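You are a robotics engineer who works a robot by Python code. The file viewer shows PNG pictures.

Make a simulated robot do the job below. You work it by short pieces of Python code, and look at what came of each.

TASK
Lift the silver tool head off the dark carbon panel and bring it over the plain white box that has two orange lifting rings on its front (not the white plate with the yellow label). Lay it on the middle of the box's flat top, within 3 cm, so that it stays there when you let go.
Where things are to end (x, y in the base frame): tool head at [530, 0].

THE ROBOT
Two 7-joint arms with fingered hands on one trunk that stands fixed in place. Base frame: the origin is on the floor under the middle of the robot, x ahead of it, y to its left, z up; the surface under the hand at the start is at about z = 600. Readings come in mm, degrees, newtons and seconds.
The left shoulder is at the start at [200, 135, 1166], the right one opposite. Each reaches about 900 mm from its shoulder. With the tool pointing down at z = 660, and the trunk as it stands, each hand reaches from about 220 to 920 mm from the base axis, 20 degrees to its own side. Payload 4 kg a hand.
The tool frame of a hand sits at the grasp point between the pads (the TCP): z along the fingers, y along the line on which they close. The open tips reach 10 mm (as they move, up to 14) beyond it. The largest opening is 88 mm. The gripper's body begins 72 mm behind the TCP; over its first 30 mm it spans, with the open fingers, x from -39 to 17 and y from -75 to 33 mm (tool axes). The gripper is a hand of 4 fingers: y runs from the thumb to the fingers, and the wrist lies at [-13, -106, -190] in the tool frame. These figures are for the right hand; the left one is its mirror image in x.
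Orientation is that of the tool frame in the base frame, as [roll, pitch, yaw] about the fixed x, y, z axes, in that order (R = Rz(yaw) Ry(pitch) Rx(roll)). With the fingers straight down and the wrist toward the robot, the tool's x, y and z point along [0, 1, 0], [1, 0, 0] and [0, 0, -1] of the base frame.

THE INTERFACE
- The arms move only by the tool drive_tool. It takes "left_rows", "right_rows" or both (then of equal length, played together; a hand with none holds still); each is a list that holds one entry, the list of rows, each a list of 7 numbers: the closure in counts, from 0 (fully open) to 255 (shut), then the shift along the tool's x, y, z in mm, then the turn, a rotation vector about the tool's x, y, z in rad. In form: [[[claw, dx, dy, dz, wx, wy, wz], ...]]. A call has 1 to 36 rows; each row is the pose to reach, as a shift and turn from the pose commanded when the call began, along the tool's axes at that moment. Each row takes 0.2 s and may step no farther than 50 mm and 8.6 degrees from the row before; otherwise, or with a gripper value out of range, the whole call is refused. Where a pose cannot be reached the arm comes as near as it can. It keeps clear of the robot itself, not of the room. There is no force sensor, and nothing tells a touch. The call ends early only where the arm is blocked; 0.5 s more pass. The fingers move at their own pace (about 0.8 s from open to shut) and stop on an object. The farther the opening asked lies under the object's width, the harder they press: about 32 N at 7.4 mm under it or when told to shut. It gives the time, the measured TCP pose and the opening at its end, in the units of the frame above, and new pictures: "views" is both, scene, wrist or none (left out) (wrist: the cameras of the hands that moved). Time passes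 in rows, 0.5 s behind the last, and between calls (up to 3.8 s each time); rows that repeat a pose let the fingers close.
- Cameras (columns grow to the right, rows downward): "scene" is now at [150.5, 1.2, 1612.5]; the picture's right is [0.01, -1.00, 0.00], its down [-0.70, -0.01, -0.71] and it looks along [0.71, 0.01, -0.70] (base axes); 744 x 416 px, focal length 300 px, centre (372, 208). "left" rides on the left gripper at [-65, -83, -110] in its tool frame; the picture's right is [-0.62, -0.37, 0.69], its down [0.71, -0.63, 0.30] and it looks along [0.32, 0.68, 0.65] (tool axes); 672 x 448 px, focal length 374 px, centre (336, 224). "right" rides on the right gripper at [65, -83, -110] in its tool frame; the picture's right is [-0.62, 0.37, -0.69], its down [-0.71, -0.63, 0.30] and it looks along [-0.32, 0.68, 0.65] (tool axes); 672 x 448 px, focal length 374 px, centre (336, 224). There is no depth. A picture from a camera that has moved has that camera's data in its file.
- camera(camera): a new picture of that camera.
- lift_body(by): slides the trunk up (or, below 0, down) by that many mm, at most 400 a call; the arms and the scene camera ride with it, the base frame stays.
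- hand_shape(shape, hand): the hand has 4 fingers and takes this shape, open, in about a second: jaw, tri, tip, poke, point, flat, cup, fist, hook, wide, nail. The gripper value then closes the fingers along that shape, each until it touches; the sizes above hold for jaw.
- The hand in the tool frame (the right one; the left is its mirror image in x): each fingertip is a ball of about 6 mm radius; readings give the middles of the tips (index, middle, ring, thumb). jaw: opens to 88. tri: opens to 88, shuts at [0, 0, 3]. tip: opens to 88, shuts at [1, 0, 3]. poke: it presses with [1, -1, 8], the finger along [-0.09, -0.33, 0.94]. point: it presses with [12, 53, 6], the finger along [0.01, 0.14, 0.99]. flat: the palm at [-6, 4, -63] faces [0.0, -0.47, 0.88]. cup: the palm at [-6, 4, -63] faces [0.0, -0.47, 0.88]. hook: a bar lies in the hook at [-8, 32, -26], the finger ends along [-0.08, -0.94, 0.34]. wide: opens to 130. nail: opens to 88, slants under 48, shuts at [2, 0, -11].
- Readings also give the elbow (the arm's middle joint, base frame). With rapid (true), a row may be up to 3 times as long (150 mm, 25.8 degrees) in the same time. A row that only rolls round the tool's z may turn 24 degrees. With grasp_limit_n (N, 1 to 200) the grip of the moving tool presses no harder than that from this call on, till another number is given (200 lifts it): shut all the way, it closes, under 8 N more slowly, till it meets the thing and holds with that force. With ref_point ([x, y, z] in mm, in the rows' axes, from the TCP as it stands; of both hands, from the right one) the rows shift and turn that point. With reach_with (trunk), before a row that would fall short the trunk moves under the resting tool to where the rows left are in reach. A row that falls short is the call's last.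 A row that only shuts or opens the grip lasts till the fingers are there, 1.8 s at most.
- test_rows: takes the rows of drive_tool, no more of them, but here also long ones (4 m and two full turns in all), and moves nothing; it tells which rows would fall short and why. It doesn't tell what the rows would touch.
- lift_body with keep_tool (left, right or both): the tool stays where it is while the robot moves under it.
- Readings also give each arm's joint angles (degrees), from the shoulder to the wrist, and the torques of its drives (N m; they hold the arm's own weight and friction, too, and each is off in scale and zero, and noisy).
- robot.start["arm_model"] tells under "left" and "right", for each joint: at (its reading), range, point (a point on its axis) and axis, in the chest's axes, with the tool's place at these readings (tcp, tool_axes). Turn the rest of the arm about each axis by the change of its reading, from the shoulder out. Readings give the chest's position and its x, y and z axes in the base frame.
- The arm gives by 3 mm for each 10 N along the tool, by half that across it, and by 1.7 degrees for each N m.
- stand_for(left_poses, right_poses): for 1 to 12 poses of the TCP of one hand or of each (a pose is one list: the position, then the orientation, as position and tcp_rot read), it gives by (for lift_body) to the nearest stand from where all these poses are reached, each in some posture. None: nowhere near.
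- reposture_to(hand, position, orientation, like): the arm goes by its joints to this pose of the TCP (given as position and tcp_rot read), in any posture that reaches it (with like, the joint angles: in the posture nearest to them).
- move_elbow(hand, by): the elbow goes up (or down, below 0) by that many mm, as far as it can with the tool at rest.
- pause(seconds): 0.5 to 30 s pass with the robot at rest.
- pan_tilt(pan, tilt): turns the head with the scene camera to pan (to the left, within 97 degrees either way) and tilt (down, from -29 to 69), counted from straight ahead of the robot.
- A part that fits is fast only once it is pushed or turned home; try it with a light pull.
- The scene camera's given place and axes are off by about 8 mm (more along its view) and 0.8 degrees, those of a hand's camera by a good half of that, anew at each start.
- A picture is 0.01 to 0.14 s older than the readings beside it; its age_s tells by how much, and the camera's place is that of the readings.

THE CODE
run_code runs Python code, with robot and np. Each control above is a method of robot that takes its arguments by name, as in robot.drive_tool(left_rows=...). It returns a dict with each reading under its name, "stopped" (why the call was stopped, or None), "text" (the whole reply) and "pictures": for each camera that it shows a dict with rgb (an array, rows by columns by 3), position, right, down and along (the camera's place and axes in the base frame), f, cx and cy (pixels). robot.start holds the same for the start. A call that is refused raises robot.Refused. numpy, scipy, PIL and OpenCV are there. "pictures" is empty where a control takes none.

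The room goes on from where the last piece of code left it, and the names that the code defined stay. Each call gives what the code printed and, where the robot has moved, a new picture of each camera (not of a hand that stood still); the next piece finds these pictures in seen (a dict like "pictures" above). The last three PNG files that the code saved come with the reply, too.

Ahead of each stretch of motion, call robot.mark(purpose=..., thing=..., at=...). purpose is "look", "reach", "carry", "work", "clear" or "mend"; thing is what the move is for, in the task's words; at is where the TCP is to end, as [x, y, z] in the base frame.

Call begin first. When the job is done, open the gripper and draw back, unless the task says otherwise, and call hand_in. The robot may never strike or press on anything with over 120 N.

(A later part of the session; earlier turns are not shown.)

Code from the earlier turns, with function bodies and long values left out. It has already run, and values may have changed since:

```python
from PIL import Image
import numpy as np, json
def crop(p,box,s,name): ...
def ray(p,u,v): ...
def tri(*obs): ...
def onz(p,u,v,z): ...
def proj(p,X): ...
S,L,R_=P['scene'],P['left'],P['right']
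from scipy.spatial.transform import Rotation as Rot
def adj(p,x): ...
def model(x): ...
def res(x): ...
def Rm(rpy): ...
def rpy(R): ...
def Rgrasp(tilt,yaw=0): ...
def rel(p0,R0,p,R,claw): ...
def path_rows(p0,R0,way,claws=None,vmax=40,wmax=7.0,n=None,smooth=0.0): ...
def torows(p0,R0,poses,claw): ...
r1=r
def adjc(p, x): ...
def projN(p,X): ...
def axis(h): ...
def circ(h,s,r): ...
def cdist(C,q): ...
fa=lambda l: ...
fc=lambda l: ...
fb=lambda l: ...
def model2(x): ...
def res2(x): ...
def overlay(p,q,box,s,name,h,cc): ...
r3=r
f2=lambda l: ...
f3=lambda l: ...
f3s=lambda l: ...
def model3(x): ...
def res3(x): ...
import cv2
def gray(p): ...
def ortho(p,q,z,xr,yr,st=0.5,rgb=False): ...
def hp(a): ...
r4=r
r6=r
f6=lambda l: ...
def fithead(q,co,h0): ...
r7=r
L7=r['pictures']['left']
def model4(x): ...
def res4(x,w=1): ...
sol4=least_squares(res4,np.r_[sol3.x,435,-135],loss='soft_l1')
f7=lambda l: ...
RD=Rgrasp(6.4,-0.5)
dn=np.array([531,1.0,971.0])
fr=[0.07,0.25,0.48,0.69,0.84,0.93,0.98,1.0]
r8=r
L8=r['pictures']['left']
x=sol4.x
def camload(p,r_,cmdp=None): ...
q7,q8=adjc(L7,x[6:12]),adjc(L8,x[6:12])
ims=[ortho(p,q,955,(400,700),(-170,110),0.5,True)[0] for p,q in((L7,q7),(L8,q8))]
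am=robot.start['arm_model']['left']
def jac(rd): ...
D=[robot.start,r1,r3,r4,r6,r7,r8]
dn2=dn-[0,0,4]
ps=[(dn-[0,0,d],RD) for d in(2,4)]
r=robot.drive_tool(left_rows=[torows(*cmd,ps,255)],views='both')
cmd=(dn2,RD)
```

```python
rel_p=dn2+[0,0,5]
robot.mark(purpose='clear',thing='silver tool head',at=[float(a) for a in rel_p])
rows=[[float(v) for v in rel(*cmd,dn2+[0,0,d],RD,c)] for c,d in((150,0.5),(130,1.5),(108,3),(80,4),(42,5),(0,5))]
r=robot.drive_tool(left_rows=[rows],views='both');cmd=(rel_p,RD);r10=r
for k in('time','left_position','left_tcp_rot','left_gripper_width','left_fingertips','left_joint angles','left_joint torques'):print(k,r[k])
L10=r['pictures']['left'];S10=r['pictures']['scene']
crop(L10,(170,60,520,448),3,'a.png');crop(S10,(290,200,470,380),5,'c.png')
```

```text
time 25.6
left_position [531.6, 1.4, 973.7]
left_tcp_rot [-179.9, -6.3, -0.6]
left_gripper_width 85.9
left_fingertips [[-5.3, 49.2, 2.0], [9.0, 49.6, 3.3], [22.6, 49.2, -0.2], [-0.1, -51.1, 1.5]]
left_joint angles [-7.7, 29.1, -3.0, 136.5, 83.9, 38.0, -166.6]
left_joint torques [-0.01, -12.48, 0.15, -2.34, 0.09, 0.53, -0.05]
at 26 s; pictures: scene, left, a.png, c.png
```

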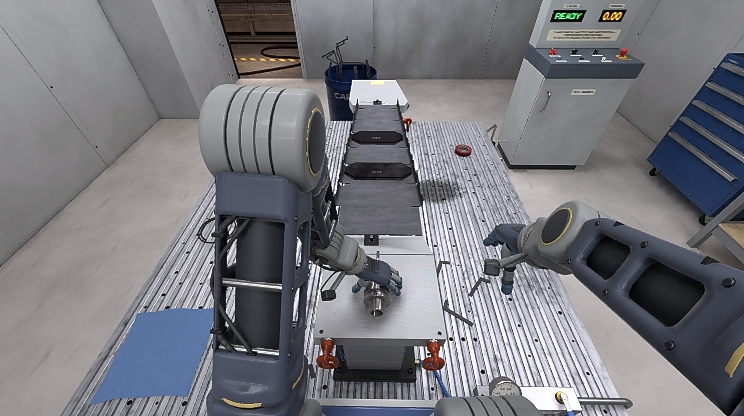

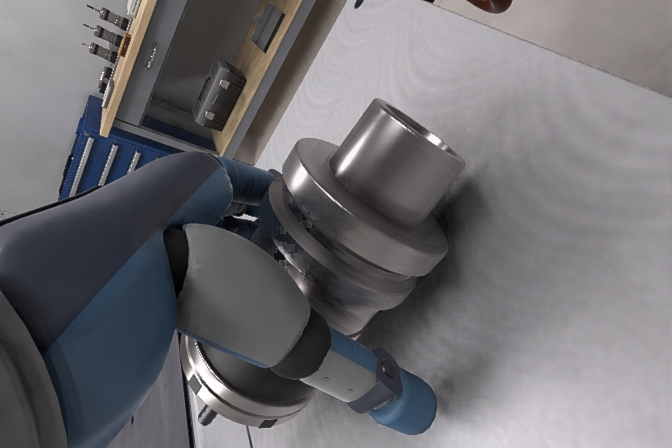

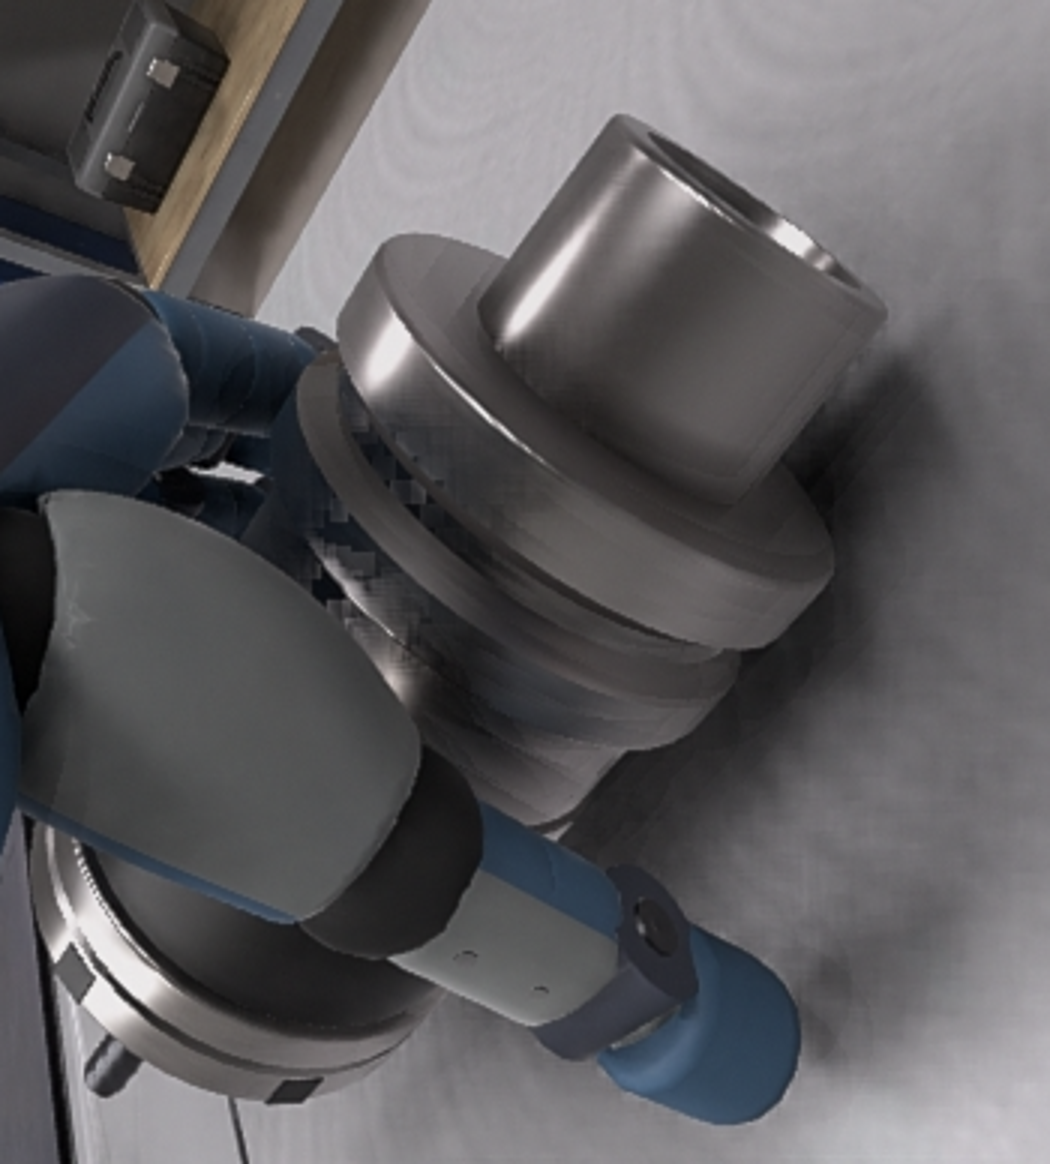

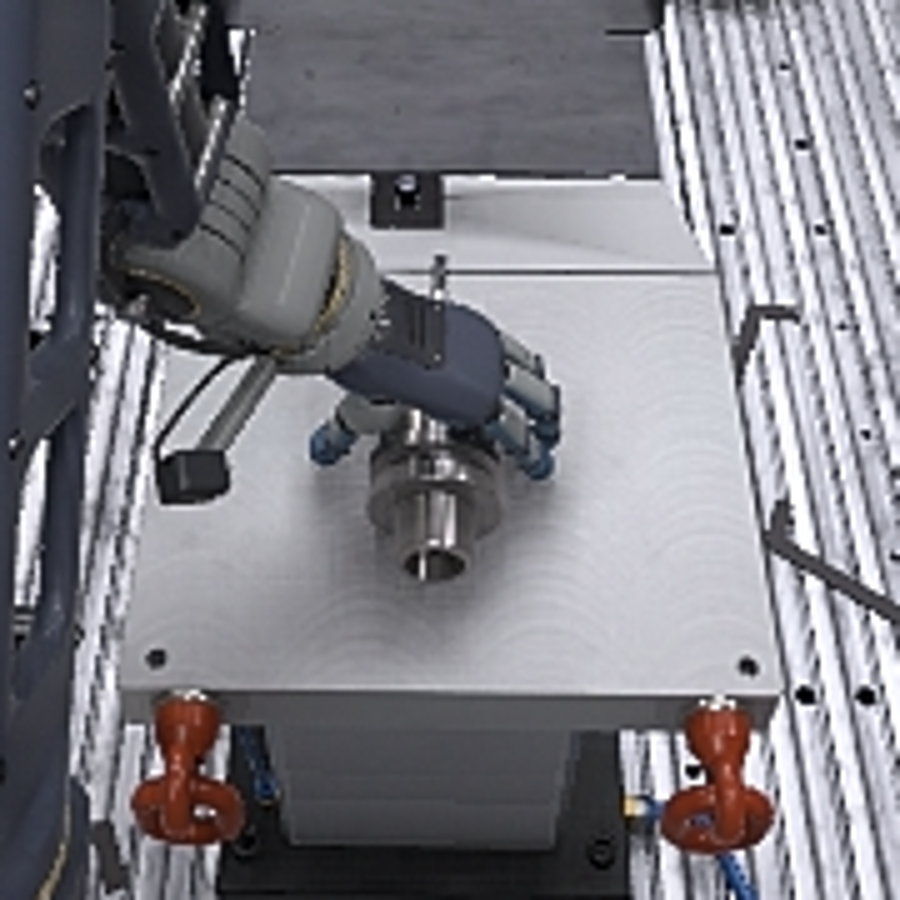

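```python
end=np.array([535,90,1150.])
robot.mark(purpose='clear',thing='silver tool head',at=[float(a) for a in end])
ps=path_rows(cmd[0],cmd[1],[(cmd[0]+[0,0,95],RD),(end,RD)],vmax=32,smooth=0.8)
rows=torows(*cmd,ps,0);print(np.round([p for p,_ in ps]));t=robot.test_rows(left_rows=[rows]);print(t['text'])
if t['text'].startswith('every'):
    r=robot.drive_tool(left_rows=[rows],views='both');cmd=(end,RD);r11=r
    for k in('time','stopped','left_position','left_tcp_rot','left_gripper_width'):print(k,r[k])
    L11=r['pictures']['left'];S11=r['pictures']['scene']
    crop(S11,(290,200,470,380),5,'c.png')
```

```text
[[ 531.    1.  978.]
 [ 531.    1.  995.]
 [ 531.    1. 1023.]
 [ 531.    2. 1051.]
 [ 532.   12. 1075.]
 [ 532.   32. 1096.]
 [ 533.   53. 1116.]
 [ 534.   73. 1134.]
 [ 535.   86. 1146.]
 [ 535.   90. 1150.]]
every row is in reach
left fingertips at the last pose, as now bent (base frame): [[529.0, 41.0, 1149.0], [543.0, 40.0, 1150.0], [557.0, 40.0, 1154.0], [535.0, 140.0, 1151.0]]
time 28.7
stopped None
left_position [534.2, 88.3, 1151.3]
left_tcp_rot [-179.9, -6.3, -0.6]
left_gripper_width 85.9
at 29 s; pictures: scene, left, c.png
```

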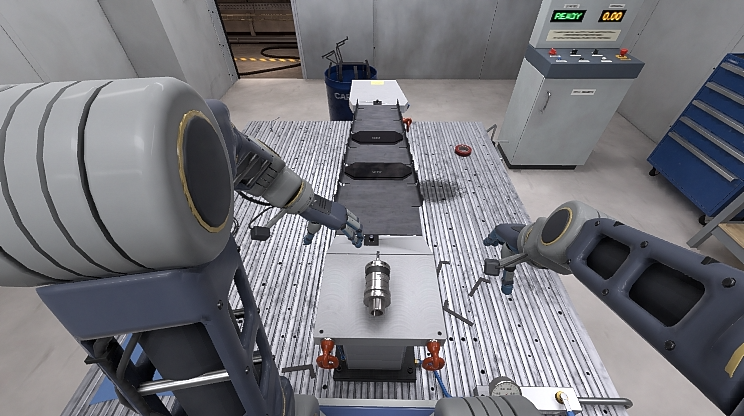

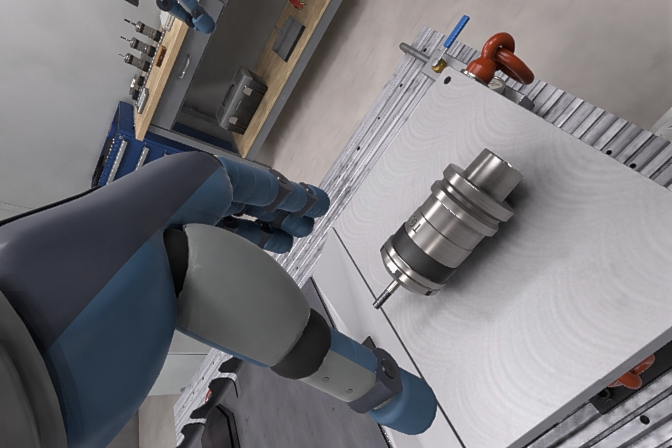

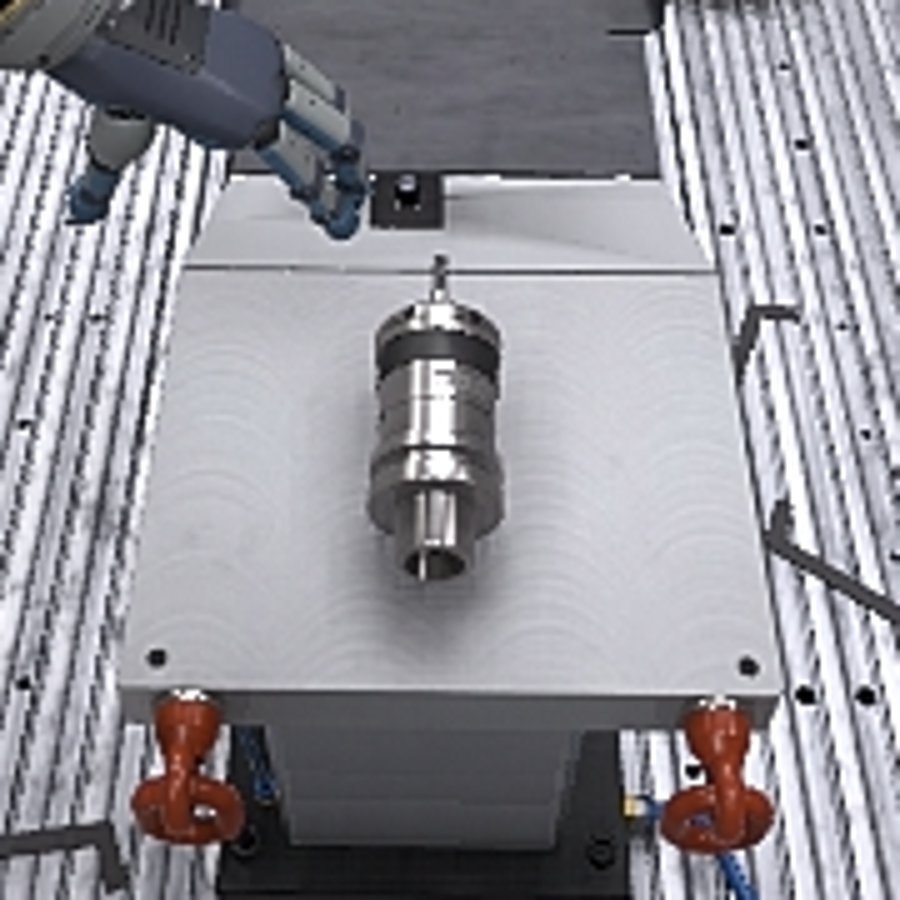

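```python
Sf=robot.camera(camera='scene')['pictures']['scene'];Lf=robot.camera(camera='left')['pictures']['left']
qs,ql=adjc(Sf,sol4.x[:6]),adjc(Lf,sol4.x[6:12])
e=onz(qs,290+435/5,200+565/5,988);t=onz(qs,290+440/5,200+257/5,988)
print('shank end',e,'tip',t,tri((qs,290+440/5,200+257/5),(ql,376,306)),'overall middle',(e+t)/2,'body middle',e+68*(t-e)/np.linalg.norm(t-e))
print('head drift',np.abs(gray(Sf)-gray(S11))[250:320,360:395].mean(),np.abs(gray(Lf)-gray(L11))[150:310,370:525].mean())
Image.fromarray(np.vstack([S['rgb'],Sf['rgb']]).astype(np.uint8)).resize((1116,1248)).save('a.png')
```

```text
shank end [463.3  -0.9 988. ] tip [635.5  -2.7 988. ] (array([634.9,  -2.6, 987.8]), [0.6, 0.6]) overall middle [549.4  -1.8 988. ] body middle [531.29628531  -1.61076256 988.        ]
head drift 0.73183674 5.8783064
at 29 s; pictures: a.png
```

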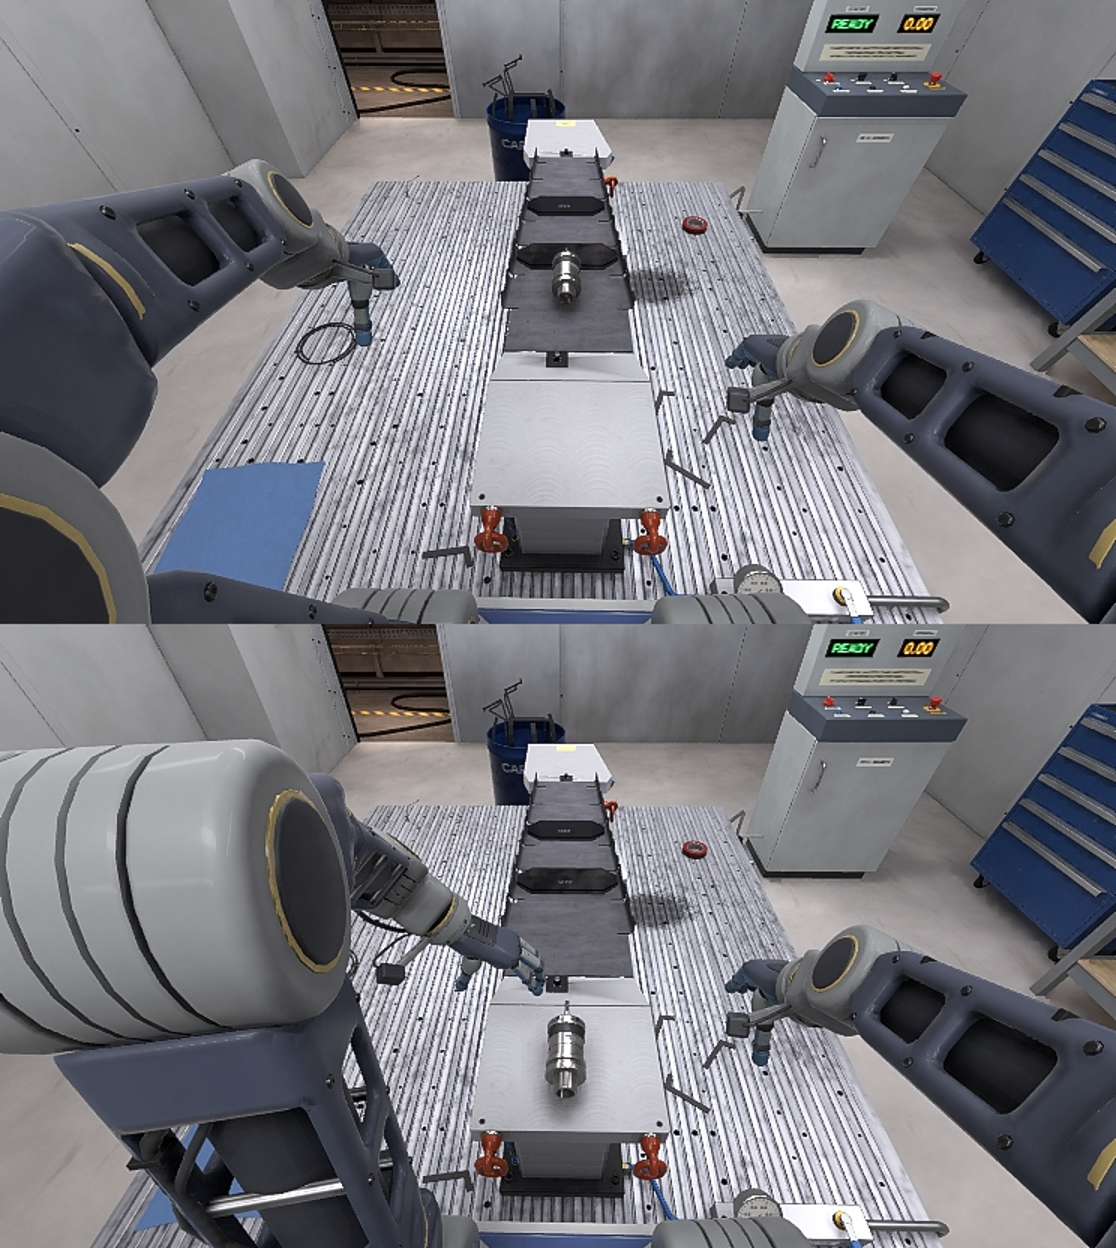

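Request:
hand_in()

```text
Handed in.
```

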